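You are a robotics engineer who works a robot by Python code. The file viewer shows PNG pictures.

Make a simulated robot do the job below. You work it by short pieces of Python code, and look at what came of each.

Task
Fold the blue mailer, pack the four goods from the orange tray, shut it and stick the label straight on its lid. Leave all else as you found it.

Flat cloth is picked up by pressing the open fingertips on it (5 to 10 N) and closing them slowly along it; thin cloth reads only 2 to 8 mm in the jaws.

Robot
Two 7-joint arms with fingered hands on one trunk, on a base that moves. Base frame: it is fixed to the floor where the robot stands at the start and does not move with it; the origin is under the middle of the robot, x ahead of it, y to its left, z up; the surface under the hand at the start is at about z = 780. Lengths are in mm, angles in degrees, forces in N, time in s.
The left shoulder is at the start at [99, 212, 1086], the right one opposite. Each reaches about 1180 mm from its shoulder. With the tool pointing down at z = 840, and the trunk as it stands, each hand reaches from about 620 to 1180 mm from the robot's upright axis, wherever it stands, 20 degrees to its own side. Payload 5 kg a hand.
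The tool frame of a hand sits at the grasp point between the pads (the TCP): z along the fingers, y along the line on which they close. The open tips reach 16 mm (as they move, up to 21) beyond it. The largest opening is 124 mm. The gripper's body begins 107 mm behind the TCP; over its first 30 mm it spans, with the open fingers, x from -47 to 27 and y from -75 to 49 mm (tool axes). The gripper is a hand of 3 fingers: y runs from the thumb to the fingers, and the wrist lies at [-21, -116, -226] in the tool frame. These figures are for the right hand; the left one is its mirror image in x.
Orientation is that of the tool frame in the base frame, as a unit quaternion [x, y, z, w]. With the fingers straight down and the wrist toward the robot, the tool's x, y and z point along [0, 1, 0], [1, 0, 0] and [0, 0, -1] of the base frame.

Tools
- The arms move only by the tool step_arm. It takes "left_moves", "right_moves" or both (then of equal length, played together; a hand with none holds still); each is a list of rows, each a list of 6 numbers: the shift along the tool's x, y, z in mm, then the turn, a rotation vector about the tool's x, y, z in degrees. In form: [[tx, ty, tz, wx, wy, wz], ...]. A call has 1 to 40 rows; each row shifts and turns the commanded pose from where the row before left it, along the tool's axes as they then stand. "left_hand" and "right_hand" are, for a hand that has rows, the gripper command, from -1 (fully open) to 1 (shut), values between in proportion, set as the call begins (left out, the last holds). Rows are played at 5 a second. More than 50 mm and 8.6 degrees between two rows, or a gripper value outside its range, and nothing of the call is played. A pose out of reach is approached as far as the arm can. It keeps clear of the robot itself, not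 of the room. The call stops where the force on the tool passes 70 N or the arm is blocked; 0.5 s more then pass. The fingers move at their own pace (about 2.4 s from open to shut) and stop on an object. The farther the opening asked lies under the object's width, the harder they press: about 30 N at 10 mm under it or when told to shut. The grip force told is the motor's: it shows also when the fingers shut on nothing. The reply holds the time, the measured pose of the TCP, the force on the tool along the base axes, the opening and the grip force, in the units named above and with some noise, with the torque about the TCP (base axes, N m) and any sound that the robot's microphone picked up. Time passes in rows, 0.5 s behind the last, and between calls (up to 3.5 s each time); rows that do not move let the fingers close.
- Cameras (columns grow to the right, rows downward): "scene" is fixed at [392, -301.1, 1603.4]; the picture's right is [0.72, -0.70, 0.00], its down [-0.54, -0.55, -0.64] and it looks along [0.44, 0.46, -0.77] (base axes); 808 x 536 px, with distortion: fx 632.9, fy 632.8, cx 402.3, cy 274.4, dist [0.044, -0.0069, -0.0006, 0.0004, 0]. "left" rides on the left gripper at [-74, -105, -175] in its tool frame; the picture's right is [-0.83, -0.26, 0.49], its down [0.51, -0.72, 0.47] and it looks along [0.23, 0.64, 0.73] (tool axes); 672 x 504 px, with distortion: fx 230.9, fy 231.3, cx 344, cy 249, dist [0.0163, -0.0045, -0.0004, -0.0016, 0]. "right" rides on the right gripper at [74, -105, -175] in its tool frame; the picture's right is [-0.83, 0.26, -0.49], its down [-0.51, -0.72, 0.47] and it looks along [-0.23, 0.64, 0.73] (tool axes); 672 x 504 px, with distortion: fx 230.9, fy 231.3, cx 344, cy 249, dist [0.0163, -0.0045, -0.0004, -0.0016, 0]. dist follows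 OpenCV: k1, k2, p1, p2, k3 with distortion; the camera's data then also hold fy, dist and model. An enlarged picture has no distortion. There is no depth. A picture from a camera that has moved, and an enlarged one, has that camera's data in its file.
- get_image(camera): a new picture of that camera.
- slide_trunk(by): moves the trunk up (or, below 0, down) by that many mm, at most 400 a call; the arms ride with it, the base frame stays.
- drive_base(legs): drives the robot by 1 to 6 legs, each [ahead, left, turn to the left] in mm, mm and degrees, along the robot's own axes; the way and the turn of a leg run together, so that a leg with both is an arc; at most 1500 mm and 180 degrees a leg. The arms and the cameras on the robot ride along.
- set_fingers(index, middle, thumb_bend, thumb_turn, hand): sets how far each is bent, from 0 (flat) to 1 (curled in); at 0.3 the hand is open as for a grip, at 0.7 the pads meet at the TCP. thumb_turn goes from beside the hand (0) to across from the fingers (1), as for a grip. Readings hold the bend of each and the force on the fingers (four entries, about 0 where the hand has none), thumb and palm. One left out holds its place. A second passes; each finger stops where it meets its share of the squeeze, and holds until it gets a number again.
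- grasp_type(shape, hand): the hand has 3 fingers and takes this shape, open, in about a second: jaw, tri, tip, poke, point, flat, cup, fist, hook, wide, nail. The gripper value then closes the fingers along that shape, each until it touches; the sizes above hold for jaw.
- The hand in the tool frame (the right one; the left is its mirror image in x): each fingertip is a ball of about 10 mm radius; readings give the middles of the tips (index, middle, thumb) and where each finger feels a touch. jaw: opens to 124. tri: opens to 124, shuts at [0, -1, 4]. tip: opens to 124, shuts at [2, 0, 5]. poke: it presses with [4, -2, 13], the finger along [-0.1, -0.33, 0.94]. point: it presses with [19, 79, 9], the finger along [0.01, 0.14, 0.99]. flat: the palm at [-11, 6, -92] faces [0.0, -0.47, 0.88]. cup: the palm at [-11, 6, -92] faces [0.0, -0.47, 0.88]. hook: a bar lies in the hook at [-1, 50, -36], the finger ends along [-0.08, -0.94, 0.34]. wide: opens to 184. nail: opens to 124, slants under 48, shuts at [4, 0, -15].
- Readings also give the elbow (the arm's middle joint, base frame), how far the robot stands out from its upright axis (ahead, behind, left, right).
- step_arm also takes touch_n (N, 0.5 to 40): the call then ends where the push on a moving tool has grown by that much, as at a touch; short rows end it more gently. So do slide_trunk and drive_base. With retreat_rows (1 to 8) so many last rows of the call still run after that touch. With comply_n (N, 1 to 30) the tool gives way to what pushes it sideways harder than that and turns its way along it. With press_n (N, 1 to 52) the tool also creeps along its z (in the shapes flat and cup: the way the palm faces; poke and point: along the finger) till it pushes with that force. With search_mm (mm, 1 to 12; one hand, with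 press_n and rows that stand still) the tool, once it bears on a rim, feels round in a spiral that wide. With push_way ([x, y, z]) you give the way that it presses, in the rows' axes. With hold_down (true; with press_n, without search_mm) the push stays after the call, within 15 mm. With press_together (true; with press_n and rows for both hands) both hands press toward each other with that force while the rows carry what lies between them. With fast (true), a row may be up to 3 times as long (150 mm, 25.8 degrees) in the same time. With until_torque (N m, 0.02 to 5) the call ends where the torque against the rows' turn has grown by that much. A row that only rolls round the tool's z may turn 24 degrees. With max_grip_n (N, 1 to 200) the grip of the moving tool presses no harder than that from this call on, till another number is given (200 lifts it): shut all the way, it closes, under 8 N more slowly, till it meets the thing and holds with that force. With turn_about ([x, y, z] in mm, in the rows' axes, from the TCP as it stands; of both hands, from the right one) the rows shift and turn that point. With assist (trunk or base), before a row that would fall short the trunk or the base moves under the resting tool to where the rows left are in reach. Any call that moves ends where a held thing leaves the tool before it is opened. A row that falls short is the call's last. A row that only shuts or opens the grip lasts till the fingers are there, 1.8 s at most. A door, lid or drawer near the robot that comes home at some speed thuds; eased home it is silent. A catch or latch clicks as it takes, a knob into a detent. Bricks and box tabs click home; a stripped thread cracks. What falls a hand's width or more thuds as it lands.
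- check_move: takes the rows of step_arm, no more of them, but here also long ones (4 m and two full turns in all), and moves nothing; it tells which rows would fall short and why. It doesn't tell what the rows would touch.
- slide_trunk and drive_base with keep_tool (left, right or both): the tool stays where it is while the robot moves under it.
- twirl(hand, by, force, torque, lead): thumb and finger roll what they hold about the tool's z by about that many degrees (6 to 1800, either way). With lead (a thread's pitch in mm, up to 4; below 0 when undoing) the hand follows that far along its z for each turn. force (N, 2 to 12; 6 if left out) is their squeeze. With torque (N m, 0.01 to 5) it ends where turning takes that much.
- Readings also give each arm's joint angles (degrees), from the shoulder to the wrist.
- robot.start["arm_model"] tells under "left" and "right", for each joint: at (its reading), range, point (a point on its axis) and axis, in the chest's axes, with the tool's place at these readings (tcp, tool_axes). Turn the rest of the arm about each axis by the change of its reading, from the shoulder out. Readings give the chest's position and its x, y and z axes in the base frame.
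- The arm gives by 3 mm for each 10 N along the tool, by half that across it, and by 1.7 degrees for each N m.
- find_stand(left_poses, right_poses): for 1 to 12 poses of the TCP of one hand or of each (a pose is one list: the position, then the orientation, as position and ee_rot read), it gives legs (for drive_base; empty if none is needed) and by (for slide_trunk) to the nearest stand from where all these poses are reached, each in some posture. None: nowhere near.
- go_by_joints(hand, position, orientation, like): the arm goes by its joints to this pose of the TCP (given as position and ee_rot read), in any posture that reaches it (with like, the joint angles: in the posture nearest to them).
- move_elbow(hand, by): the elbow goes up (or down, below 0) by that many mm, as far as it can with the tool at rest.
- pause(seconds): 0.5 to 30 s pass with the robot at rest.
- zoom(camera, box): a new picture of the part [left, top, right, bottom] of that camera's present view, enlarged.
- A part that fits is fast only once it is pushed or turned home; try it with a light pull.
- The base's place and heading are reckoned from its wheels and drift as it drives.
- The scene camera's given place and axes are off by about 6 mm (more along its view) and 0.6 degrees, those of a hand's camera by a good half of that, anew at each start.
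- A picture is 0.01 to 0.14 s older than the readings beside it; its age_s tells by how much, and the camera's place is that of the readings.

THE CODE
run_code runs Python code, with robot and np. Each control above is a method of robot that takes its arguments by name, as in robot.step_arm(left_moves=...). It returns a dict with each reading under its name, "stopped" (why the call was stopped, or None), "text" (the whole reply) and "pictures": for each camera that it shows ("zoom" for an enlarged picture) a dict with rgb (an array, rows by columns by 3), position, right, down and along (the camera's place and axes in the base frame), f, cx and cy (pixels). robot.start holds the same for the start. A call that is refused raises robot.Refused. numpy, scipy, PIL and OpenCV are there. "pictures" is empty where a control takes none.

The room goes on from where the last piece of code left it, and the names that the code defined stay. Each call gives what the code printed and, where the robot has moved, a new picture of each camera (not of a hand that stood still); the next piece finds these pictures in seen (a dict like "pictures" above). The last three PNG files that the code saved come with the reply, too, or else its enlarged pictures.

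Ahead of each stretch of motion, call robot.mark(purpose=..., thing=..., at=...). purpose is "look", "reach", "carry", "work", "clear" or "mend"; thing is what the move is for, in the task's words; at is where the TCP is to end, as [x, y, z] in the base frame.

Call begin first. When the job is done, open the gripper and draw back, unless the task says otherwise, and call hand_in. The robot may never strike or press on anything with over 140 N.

Request:
begin()

```text
The code runs in /workdir/runs/start0.
clock: 0.0
left_position: [580.5, 557.2, 997.8]
left_ee_rot: [0.708, 0.707, 0.0, 0.0]
left_contact_force: [0.5, -0.5, 0.5]
left_ft_torque: [0.01, -0.02, 0.04]
left_opening: 123.7
left_finger_force: 0.0
left_shape: jaw
left_bend: [0.3, 0.3, 0.3, 0.97]
left_finger forces: [0.0, 0.0, 0.0, 0.1, 0.0, 0.1]
left_fingertips: [[-8.7, 71.1, 4.6], [15.4, 70.7, 4.9], [-0.3, -71.7, 2.3]]
left_joint angles: [38.3, 69.9, 33.2, 118.1, 74.0, -94.8, 16.1]
left_elbow: [136.8, 668.0, 941.7]
right_position: [815.8, -73.6, 969.6]
right_ee_rot: [0.708, 0.707, 0.0, 0.0]
right_contact_force: [0.6, -0.3, 0.7]
right_ft_torque: [0.02, -0.02, -0.05]
right_opening: 123.6
right_finger_force: 0.1
right_shape: jaw
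right_bend: [0.3, 0.3, 0.3, 0.97]
right_finger forces: [0.0, 0.1, 0.0, 0.1, 0.0, 0.1]
right_fingertips: [[9.4, 70.5, 3.9], [-16.1, 72.1, 5.3], [-0.8, -72.3, 1.7]]
right_joint angles: [115.1, 34.4, -62.0, 104.4, -127.7, 95.5, -121.8]
right_elbow: [507.8, -455.3, 1022.9]
trunk travel left (down, up): [-275.0, 288.0]
robot x, y, heading: [-0.7, -2.8, -0.2]
stands out: [911.0, 297.0, 752.0, 547.0]
chest position: [83.0, 0.4, 1097.5]
chest axes: [[0.8074, 0.0, -0.59], [0.0, 1.0, 0.0], [0.59, 0.0, 0.8074]]
at 0 s; pictures: scene, right, left
```

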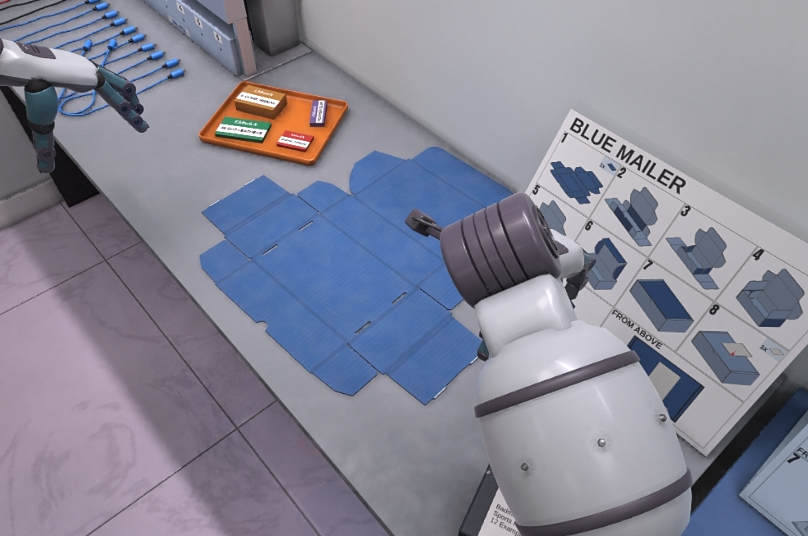

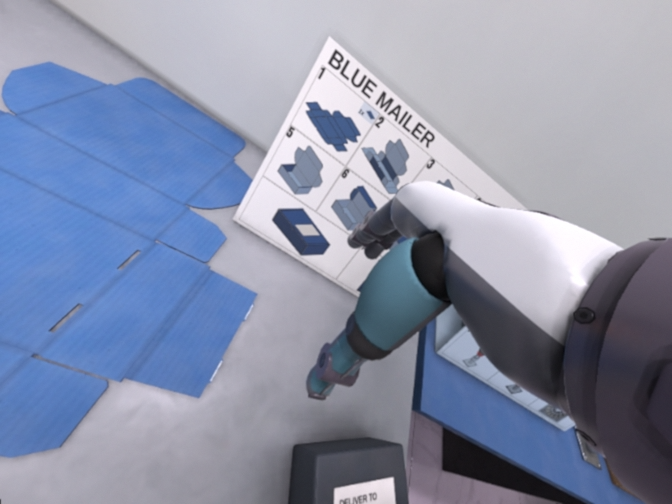

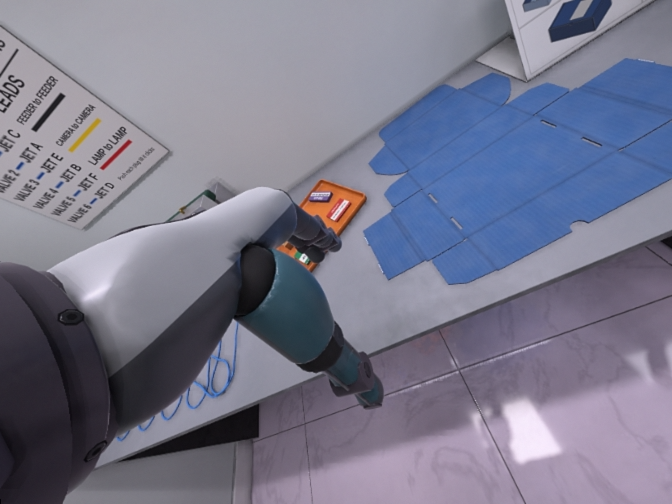

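```python
from PIL import Image
import cv2
print(robot.start.keys())
for k,v in robot.start['pictures'].items():
    print(k,{a:b for a,b in v.items() if a!='rgb'})
print(robot.start['arm_model'])
z=robot.zoom(camera='scene',box=[520,100,808,340])
z=robot.zoom(camera='scene',box=[560,250,808,460])
z=robot.zoom(camera='right',box=[225,30,465,290])
```

```text
dict_keys(['stopped', 'text', 'clock', 'left_position', 'left_ee_rot', 'left_contact_force', 'left_ft_torque', 'left_opening', 'left_finger_force', 'left_shape', 'left_bend', 'left_finger forces', 'left_fingertips', 'left_joint angles', 'left_elbow', 'right_position', 'right_ee_rot', 'right_contact_force', 'right_ft_torque', 'right_opening', 'right_finger_force', 'right_shape', 'right_bend', 'right_finger forces', 'right_fingertips', 'right_joint angles', 'right_elbow', 'trunk travel left (down, up)', 'robot x, y, heading', 'stands out', 'chest position', 'chest axes', 'pictures', 'arm_model'])
scene {'position': array([ 392. , -301.1, 1603.4]), 'right': array([ 0.718, -0.696,  0.   ]), 'down': array([-0.5364, -0.5534, -0.6372]), 'along': array([ 0.4435,  0.4576, -0.7707]), 'f': 632.9, 'cx': 402.3, 'cy': 274.4, 'fy': 632.8, 'dist': array([ 0.044 , -0.0069, -0.0006,  0.0004,  0.    ]), 'model': 'radial', 'age_s': 0.131}
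right {'position': array([7.0940e+02, 5.0000e-01, 1.1451e+03]), 'right': array([ 0.2598, -0.8305,  0.4927]), 'down': array([-0.7219, -0.5059, -0.4722]), 'along': array([ 0.6414, -0.233 , -0.731 ]), 'f': 230.9, 'cx': 344.0, 'cy': 249.0, 'fy': 231.3, 'dist': array([ 0.0163, -0.0045, -0.0004, -0.0016,  0.    ]), 'model': 'radial', 'age_s': 0.138}
left {'position': array([ 474.3,  484.9, 1172.2]), 'right': array([-0.2594, -0.8304, -0.4931]), 'down': array([-0.7219,  0.5059, -0.4722]), 'along': array([ 0.6415,  0.2334, -0.7307]), 'f': 230.9, 'cx': 344.0, 'cy': 249.0, 'fy': 231.3, 'dist': array([ 0.0163, -0.0045, -0.0004, -0.0016,  0.    ]), 'model': 'radial', 'age_s': 0.116}
{'left': {'at': [38.28, 69.86, 33.22, 118.1, 73.95, -94.78, 16.07], 'range': [[-66.0, 170.0], [-23.0, 147.0], [-147.0, 147.0], [2.0, 144.0], [-164.0, 164.0], [-115.0, 115.0], [-172.0, 172.0]], 'point': [[20.0, 127.9, 0.0], [20.0, 211.7, 0.0], [50.6, 346.5, -38.8], [134.2, 667.7, -96.2], [174.6, 661.6, 43.8], [234.0, 578.8, 326.2], [286.6, 578.8, 310.3]], 'axis': [[0.0, -1.0, 0.0], [0.785, 0.0, 0.6195], [-0.2133, -0.9389, 0.2703], [0.9167, -0.288, -0.2771], [-0.1977, 0.2757, -0.9407], [-0.0805, -0.961, -0.2648], [-0.9571, 0.0003, 0.2899]], 'slides': [False, False, False, False, False, False, False], 'tcp': [460.5, 557.4, 212.5], 'tool_axes': [[0.0002, 1.0, -0.0001], [0.8075, -0.0001, 0.5899], [0.5899, -0.0003, -0.8075]]}, 'right': {'at': [115.12, 34.43, -62.03, 104.41, -127.71, 95.54, -121.77], 'range': [[-66.0, 170.0], [-23.0, 147.0], [-147.0, 147.0], [2.0, 144.0], [-164.0, 164.0], [-115.0, 115.0], [-172.0, 172.0]], 'point': [[20.0, -128.0, 0.0], [20.0, -211.7, 0.0], [127.2, -292.9, 50.3], [386.3, -456.1, 190.4], [422.9, -349.7, 283.1], [440.7, -95.5, 442.1], [493.4, -95.5, 426.2]], 'axis': [[0.0, -1.0, 0.0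], [0.4245, 0.0, -0.9054], [0.7468, -0.5654, 0.3502], [-0.6151, -0.3869, 0.687], [0.0592, 0.8462, 0.5295], [-0.2458, 0.5265, -0.8139], [0.9573, -0.0001, -0.2891]], 'slides': [False, False, False, False, False, False, False], 'tcp': [667.3, -74.2, 328.5], 'tool_axes': [[0.0001, 1.0, 0.0], [0.807, -0.0001, 0.5905], [0.5905, -0.0001, -0.807]]}}
at 0 s; pictures: 002_zoom.png, 003_zoom.png, 004_zoom.png
```

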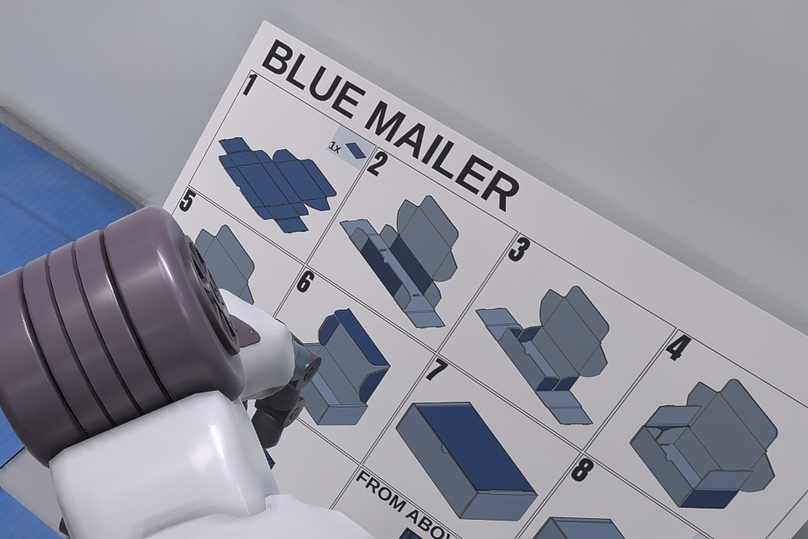

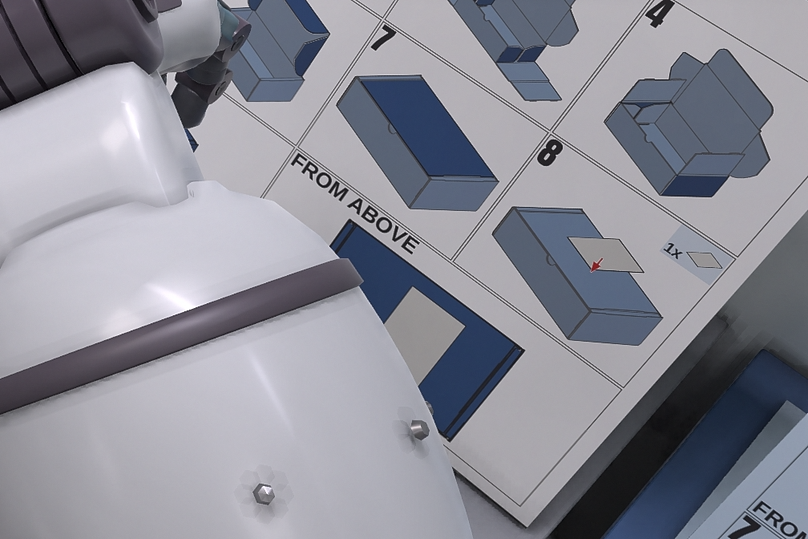

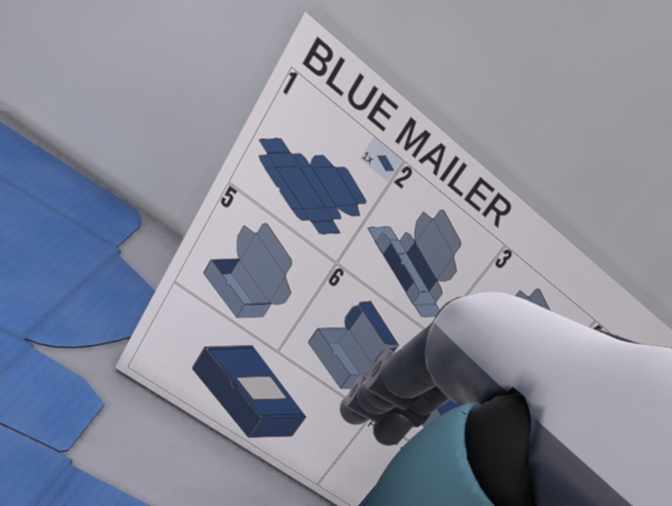

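```python
z=robot.zoom(camera='scene',box=[595,160,735,300])
z=robot.zoom(camera='scene',box=[660,215,808,340])
z=robot.zoom(camera='scene',box=[560,220,700,340])
```

```text
at 0 s; pictures: 005_zoom.png, 006_zoom.png, 007_zoom.png
```

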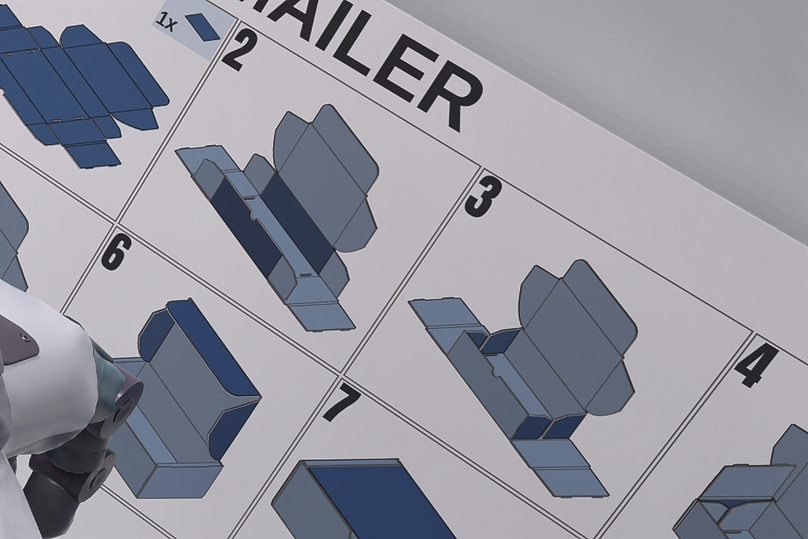

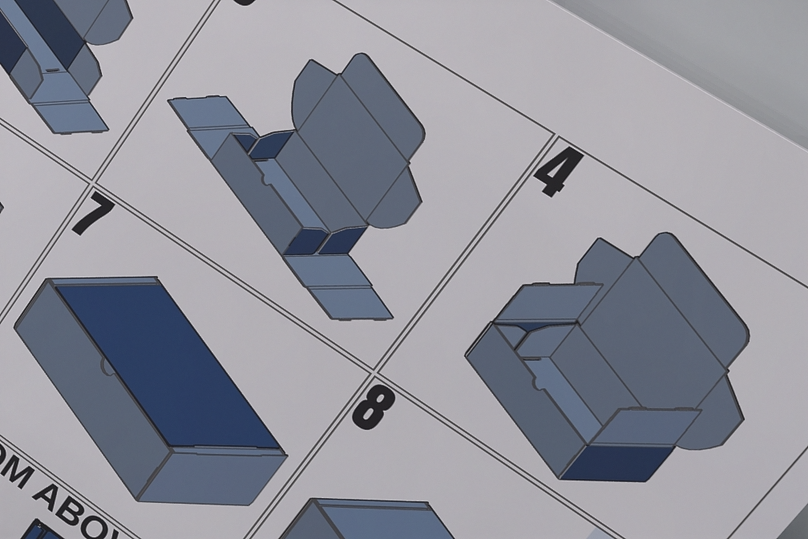

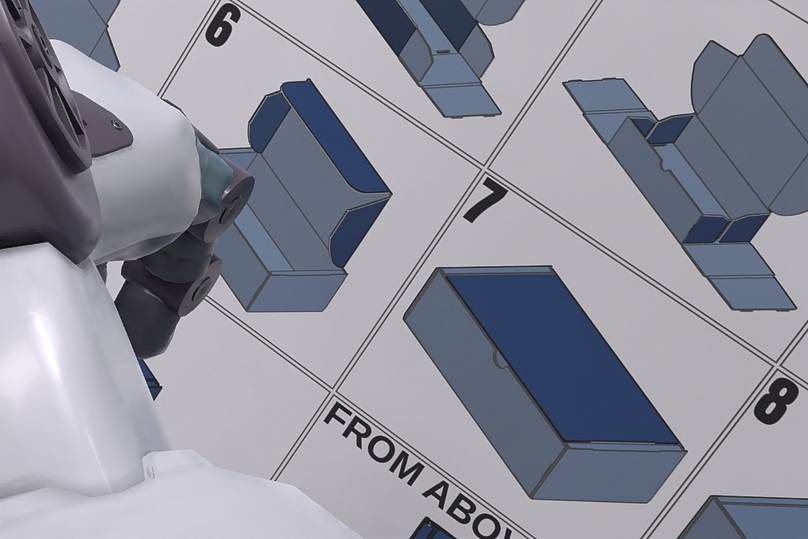

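```python
z=robot.zoom(camera='scene',box=[185,130,535,420])
z=robot.zoom(camera='scene',box=[190,65,360,180])
z=robot.zoom(camera='right',box=[240,400,440,504])
```

```text
at 0 s; pictures: 008_zoom.png, 009_zoom.png, 010_zoom.png
```

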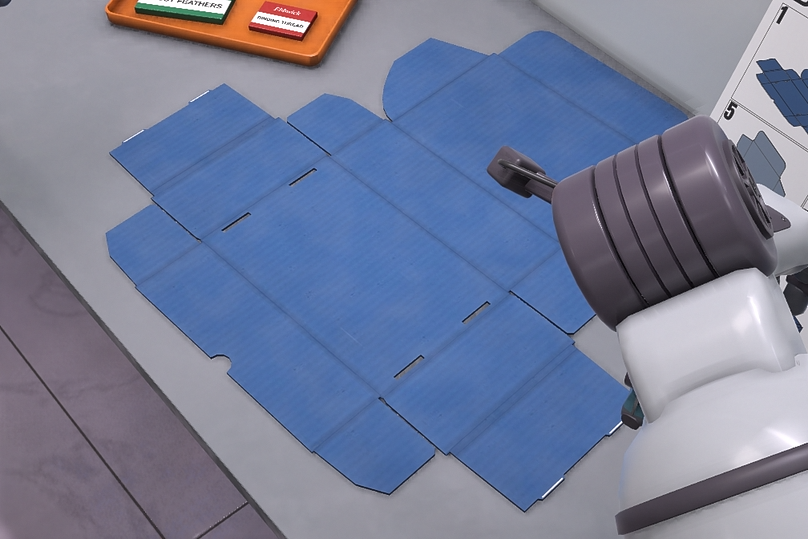

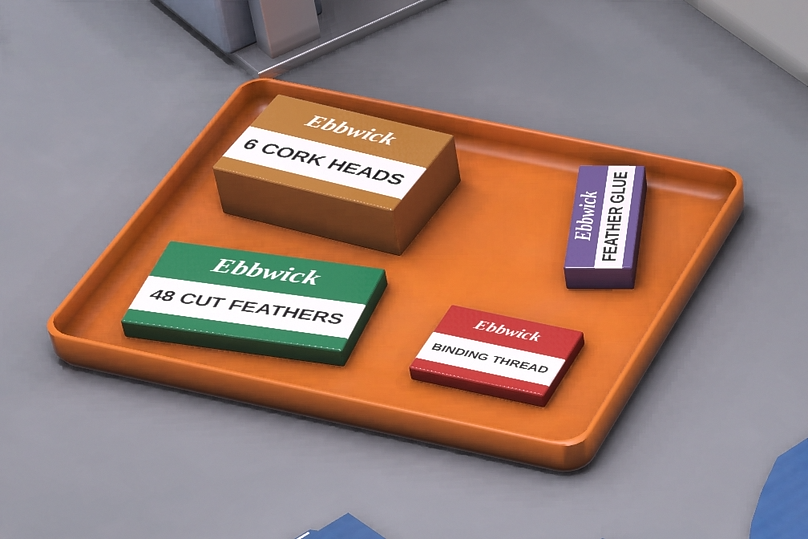

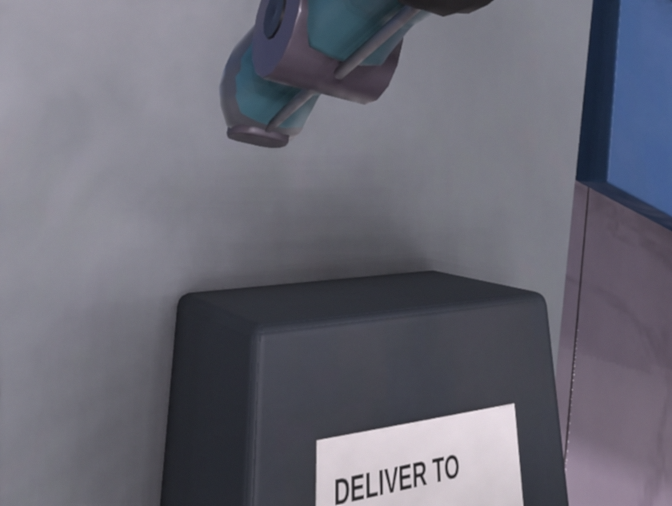

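```python
from scipy.spatial.transform import Rotation as Rot
def proj(p,P):
    P=np.atleast_2d(np.array(P,float))-p['position']
    x=P@p['right'];y=P@p['down'];z=P@p['along']
    a=x/z;b=y/z
    if 'dist' in p and p['dist'] is not None:
        k1,k2,p1,p2,k3=p['dist']
        r2=a*a+b*b
        rad=1+k1*r2+k2*r2*r2+k3*r2**3
        a,b=a*rad+2*p1*a*b+p2*(r2+2*a*a), b*rad+p1*(r2+2*b*b)+2*p2*a*b
    u=p['f']*a+p['cx'];v=p.get('fy',p['f'])*b+p['cy']
    bad=(z<=0)
    u=np.where(bad,-1e4,u);v=np.where(bad,-1e4,v)
    return np.stack([u,v],1)
def ray(p,u,v):
    a=(u-p['cx'])/p['f'];b=(v-p['cy'])/p.get('fy',p['f'])
    if 'dist' in p and p['dist'] is not None:
        K=np.eye(3)
        ab=cv2.undistortPoints(np.array([[[a,b]]],float),K,np.array(p['dist'],float))[0,0]
        a,b=ab
    d=a*p['right']+b*p['down']+p['along']
    return d/np.linalg.norm(d)
def onz(p,u,v,z):
    d=ray(p,u,v);t=(z-p['position'][2])/d[2]
    return p['position']+t*d
def tri(obs):
    A=np.zeros((3,3));b=np.zeros(3)
    for p,u,v in obs:
        d=ray(p,u,v);M=np.eye(3)-np.outer(d,d);A+=M;b+=M@p['position']
    X=np.linalg.solve(A,b)
    return X,[np.round(proj(p,X)[0]-[u,v],1) for p,u,v in obs]
def ortho(p,x0,x1,y0,y1,z,s=1.5,name=None,grid=50):
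    # picture: up = +x, left = +y
    H=int((x1-x0)*s);W=int((y1-y0)*s)
    X=x1-(np.arange(H)+.0)/s;Y=y1-(np.arange(W)+.0)/s
    XX,YY=np.meshgrid(X,Y,indexing='ij')
    uv=proj(p,np.stack([XX.ravel(),YY.ravel(),np.full(XX.size,z)],1))
    im=cv2.remap(np.ascontiguousarray(p['rgb']),uv[:,0].reshape(H,W).astype(np.float32),uv[:,1].reshape(H,W).astype(np.float32),cv2.INTER_CUBIC)
    if grid:
        ov=im.copy()
        for x in range(int(np.ceil(x0/grid))*grid,int(x1),grid):
            r=int(round((x1-x)*s));cv2.line(ov,(0,r),(W,r),(255,255,0),1);cv2.putText(im,str(x),(2,r-2),0,0.4,(255,255,0),1);cv2.putText(ov,str(x),(2,r-2),0,0.4,(255,255,0),1)
        for y in range(int(np.ceil(y0/grid))*grid,int(y1),grid):
            c=int(round((y1-y)*s));cv2.line(ov,(c,0),(c,H),(255,255,0),1);cv2.putText(im,str(y),(c+2,12),0,0.4,(255,255,0),1);cv2.putText(ov,str(y),(c+2,12),0,0.4,(255,255,0),1)
        im=cv2.addWeighted(im,0.75,ov,0.25,0)
    if name: Image.fromarray(im).save(name)
    return im
S0=robot.start['pictures']
ortho(S0['scene'],500,1200,-350,750,780,1.2,'o1.png')
ortho(S0['right'],500,1200,-350,750,780,1.2,'o2.png')
ortho(S0['left'],500,1200,-350,750,780,1.2,'o3.png')
```

```text
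at 0 s; pictures: o1.png, o2.png, o3.png
```

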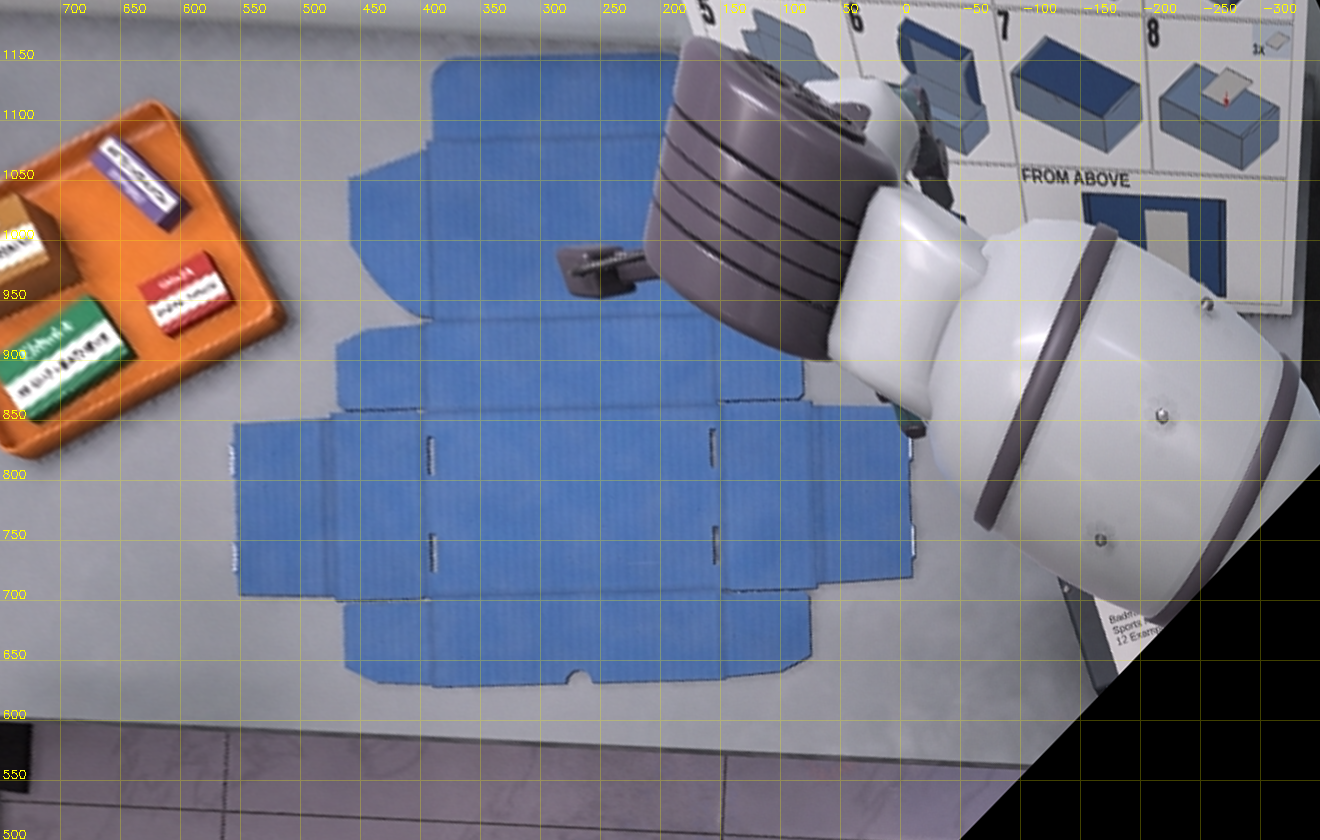

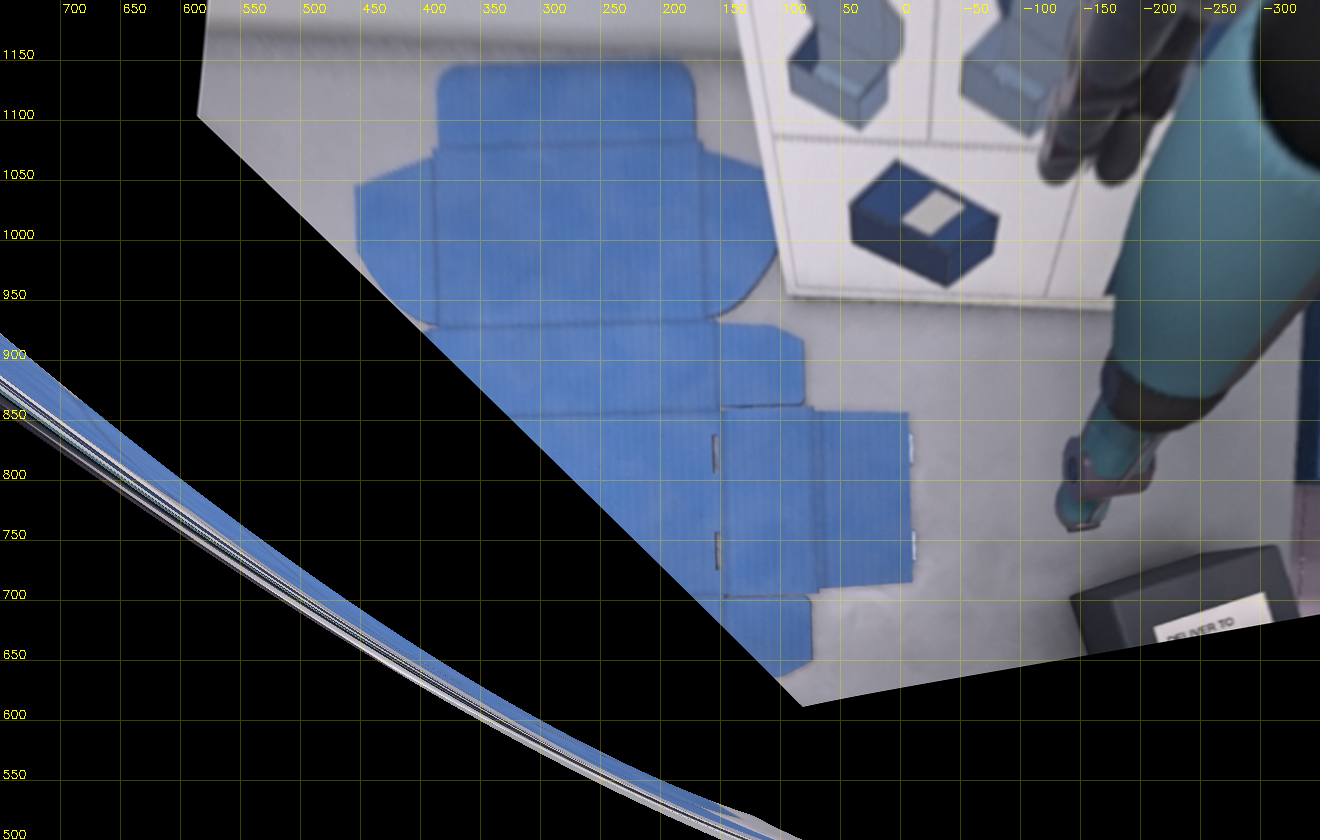

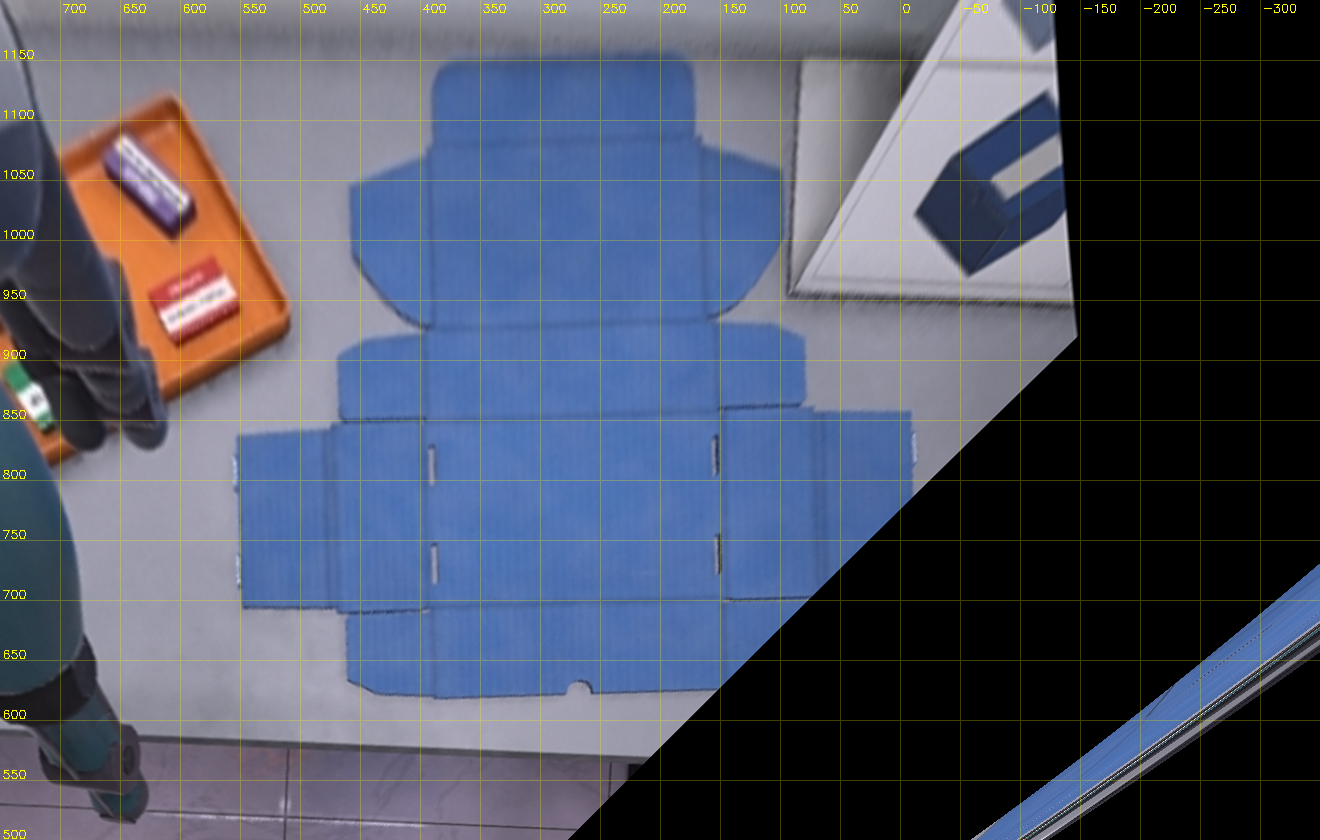

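```python
Z={}
def zm(cam,box,key=None):
    r=robot.zoom(camera=cam,box=box);p=r['pictures']['zoom']
    if key: Z[key]=p
    return p
p=zm('scene',[310,320,445,410],'s1')
print({a:b for a,b in p.items() if a!='rgb'})
p=zm('scene',[380,280,515,370],'s2')
p=zm('scene',[190,170,325,260],'s3')
```

```text
{'position': array([ 392. , -301.1, 1603.4]), 'right': array([ 0.718, -0.696,  0.   ]), 'down': array([-0.5364, -0.5534, -0.6372]), 'along': array([ 0.4435,  0.4576, -0.7707]), 'f': 3792.1, 'cx': 552.4, 'cy': -273.0, 'age_s': 0.131}
at 0 s; pictures: 011_zoom.png, 012_zoom.png, 013_zoom.png
```

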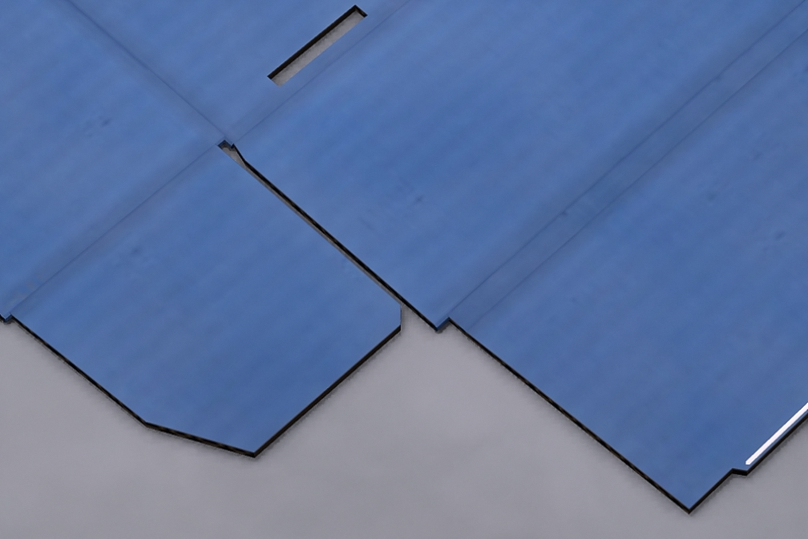

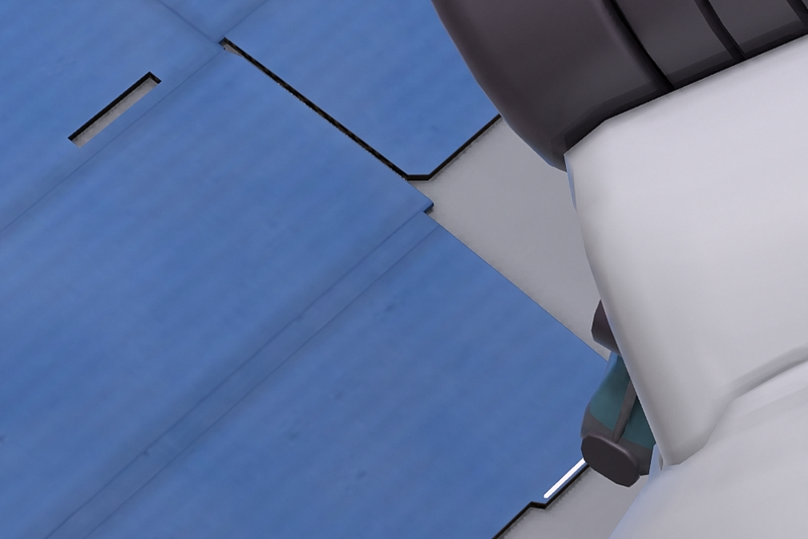

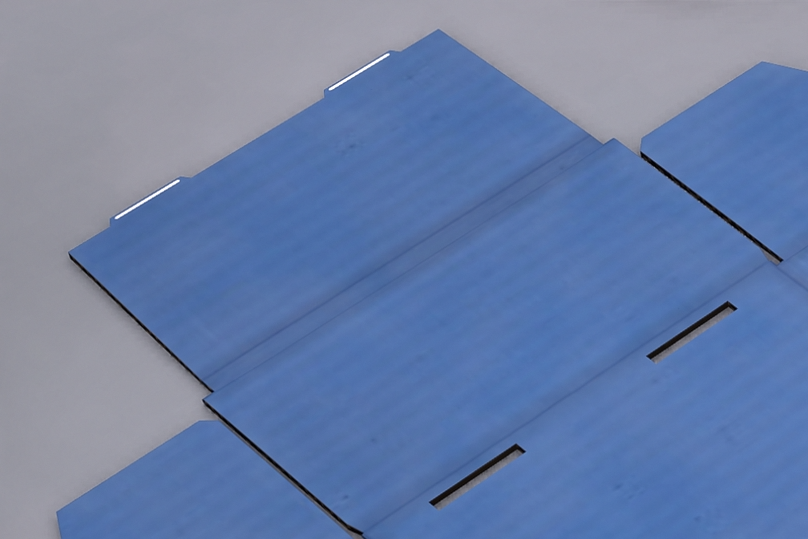

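```python
p=zm('right',[110,270,280,400],'r1')
p=zm('right',[120,130,290,260],'r2')
p=zm('left',[350,170,520,300],'l1')
```

```text
at 0 s; pictures: 014_zoom.png, 015_zoom.png, 016_zoom.png
```

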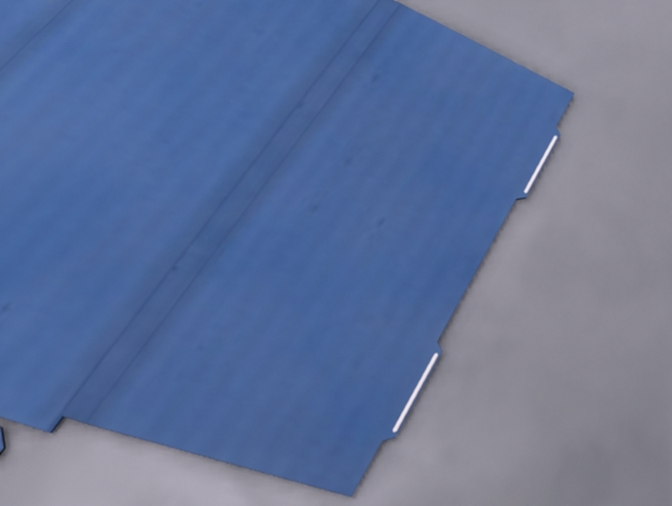

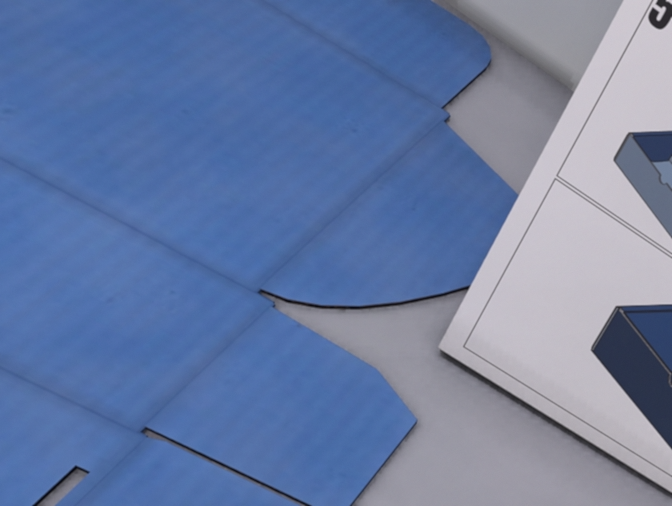

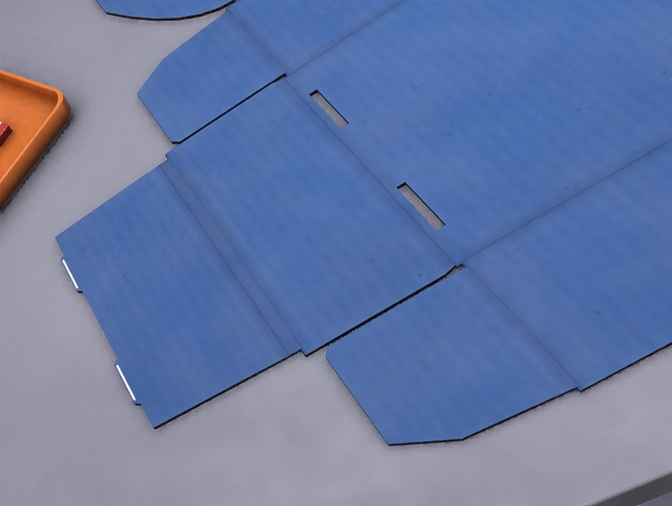

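```python
def tiles(cam,box,w,h):
    out=[]
    l,t,r,b=box
    xs=list(range(l,r-w+1,w-6))+([r-w] if (r-w-l)%(w-6) else [])
    ys=list(range(t,b-h+1,h-6))+([b-h] if (b-h-t)%(h-6) else [])
    for y in ys:
        for x in xs:
            out.append(robot.zoom(camera=cam,box=[x,y,x+w,y+h])['pictures']['zoom'])
    return out
def mosaic(ps,O,ex,ey,x0,x1,y0,y1,s):
    # plane O + X ex + Y ey ; picture up=+X, left=+Y
    H=int((x1-x0)*s);W=int((y1-y0)*s)
    X=x1-(np.arange(H))/s;Y=y1-(np.arange(W))/s
    XX,YY=np.meshgrid(X,Y,indexing='ij')
    P=np.array(O)[None]+XX.ravel()[:,None]*np.array(ex)[None]+YY.ravel()[:,None]*np.array(ey)[None]
    out=np.zeros((H,W,3),np.uint8);best=np.zeros((H,W))
    for p in ps:
        uv=proj(p,P);u=uv[:,0].reshape(H,W).astype(np.float32);v=uv[:,1].reshape(H,W).astype(np.float32)
        h,w=p['rgb'].shape[:2]
        m=np.minimum(np.minimum(u,w-1-u),np.minimum(v,h-1-v))
        im=cv2.remap(np.ascontiguousarray(p['rgb']),u,v,cv2.INTER_LINEAR)
        k=m>best;out[k]=im[k];best[k]=m[k]
    return out
def gridon(im,x0,x1,y0,y1,s,g=50,a=0.25):
    H,W=im.shape[:2];im=im.copy();ov=im.copy()
    for x in range(int(np.ceil(x0/g))*g,int(x1),g):
        r=int(round((x1-x)*s));cv2.line(ov,(0,r),(W,r),(255,255,0),1)
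        for I in (im,ov):cv2.putText(I,str(x),(2,r-2),0,0.4,(255,255,0),1)
    for y in range(int(np.ceil(y0/g))*g,int(y1),g):
        c=int(round((y1-y)*s));cv2.line(ov,(c,0),(c,H),(255,255,0),1)
        for I in (im,ov):cv2.putText(I,str(y),(c+2,12),0,0.4,(255,255,0),1)
    return cv2.addWeighted(im,1-a,ov,a,0)
T0={'scene':tiles('scene',[180,70,540,420],150,100),'right':tiles('right',[0,50,420,504],168,126),'left':tiles('left',[280,20,672,310],112,84)}
print({k:len(v) for k,v in T0.items()})
for k in T0:
    im=mosaic(T0[k],[0,0,782],[1,0,0],[0,1,0],600,1170,-30,580,2.5)
    Image.fromarray(gridon(im,600,1170,-30,580,2.5)).save('m_%s.png'%k)
```

```text
{'scene': 12, 'right': 12, 'left': 16}
at 0 s; pictures: m_scene.png, m_right.png, m_left.png
```

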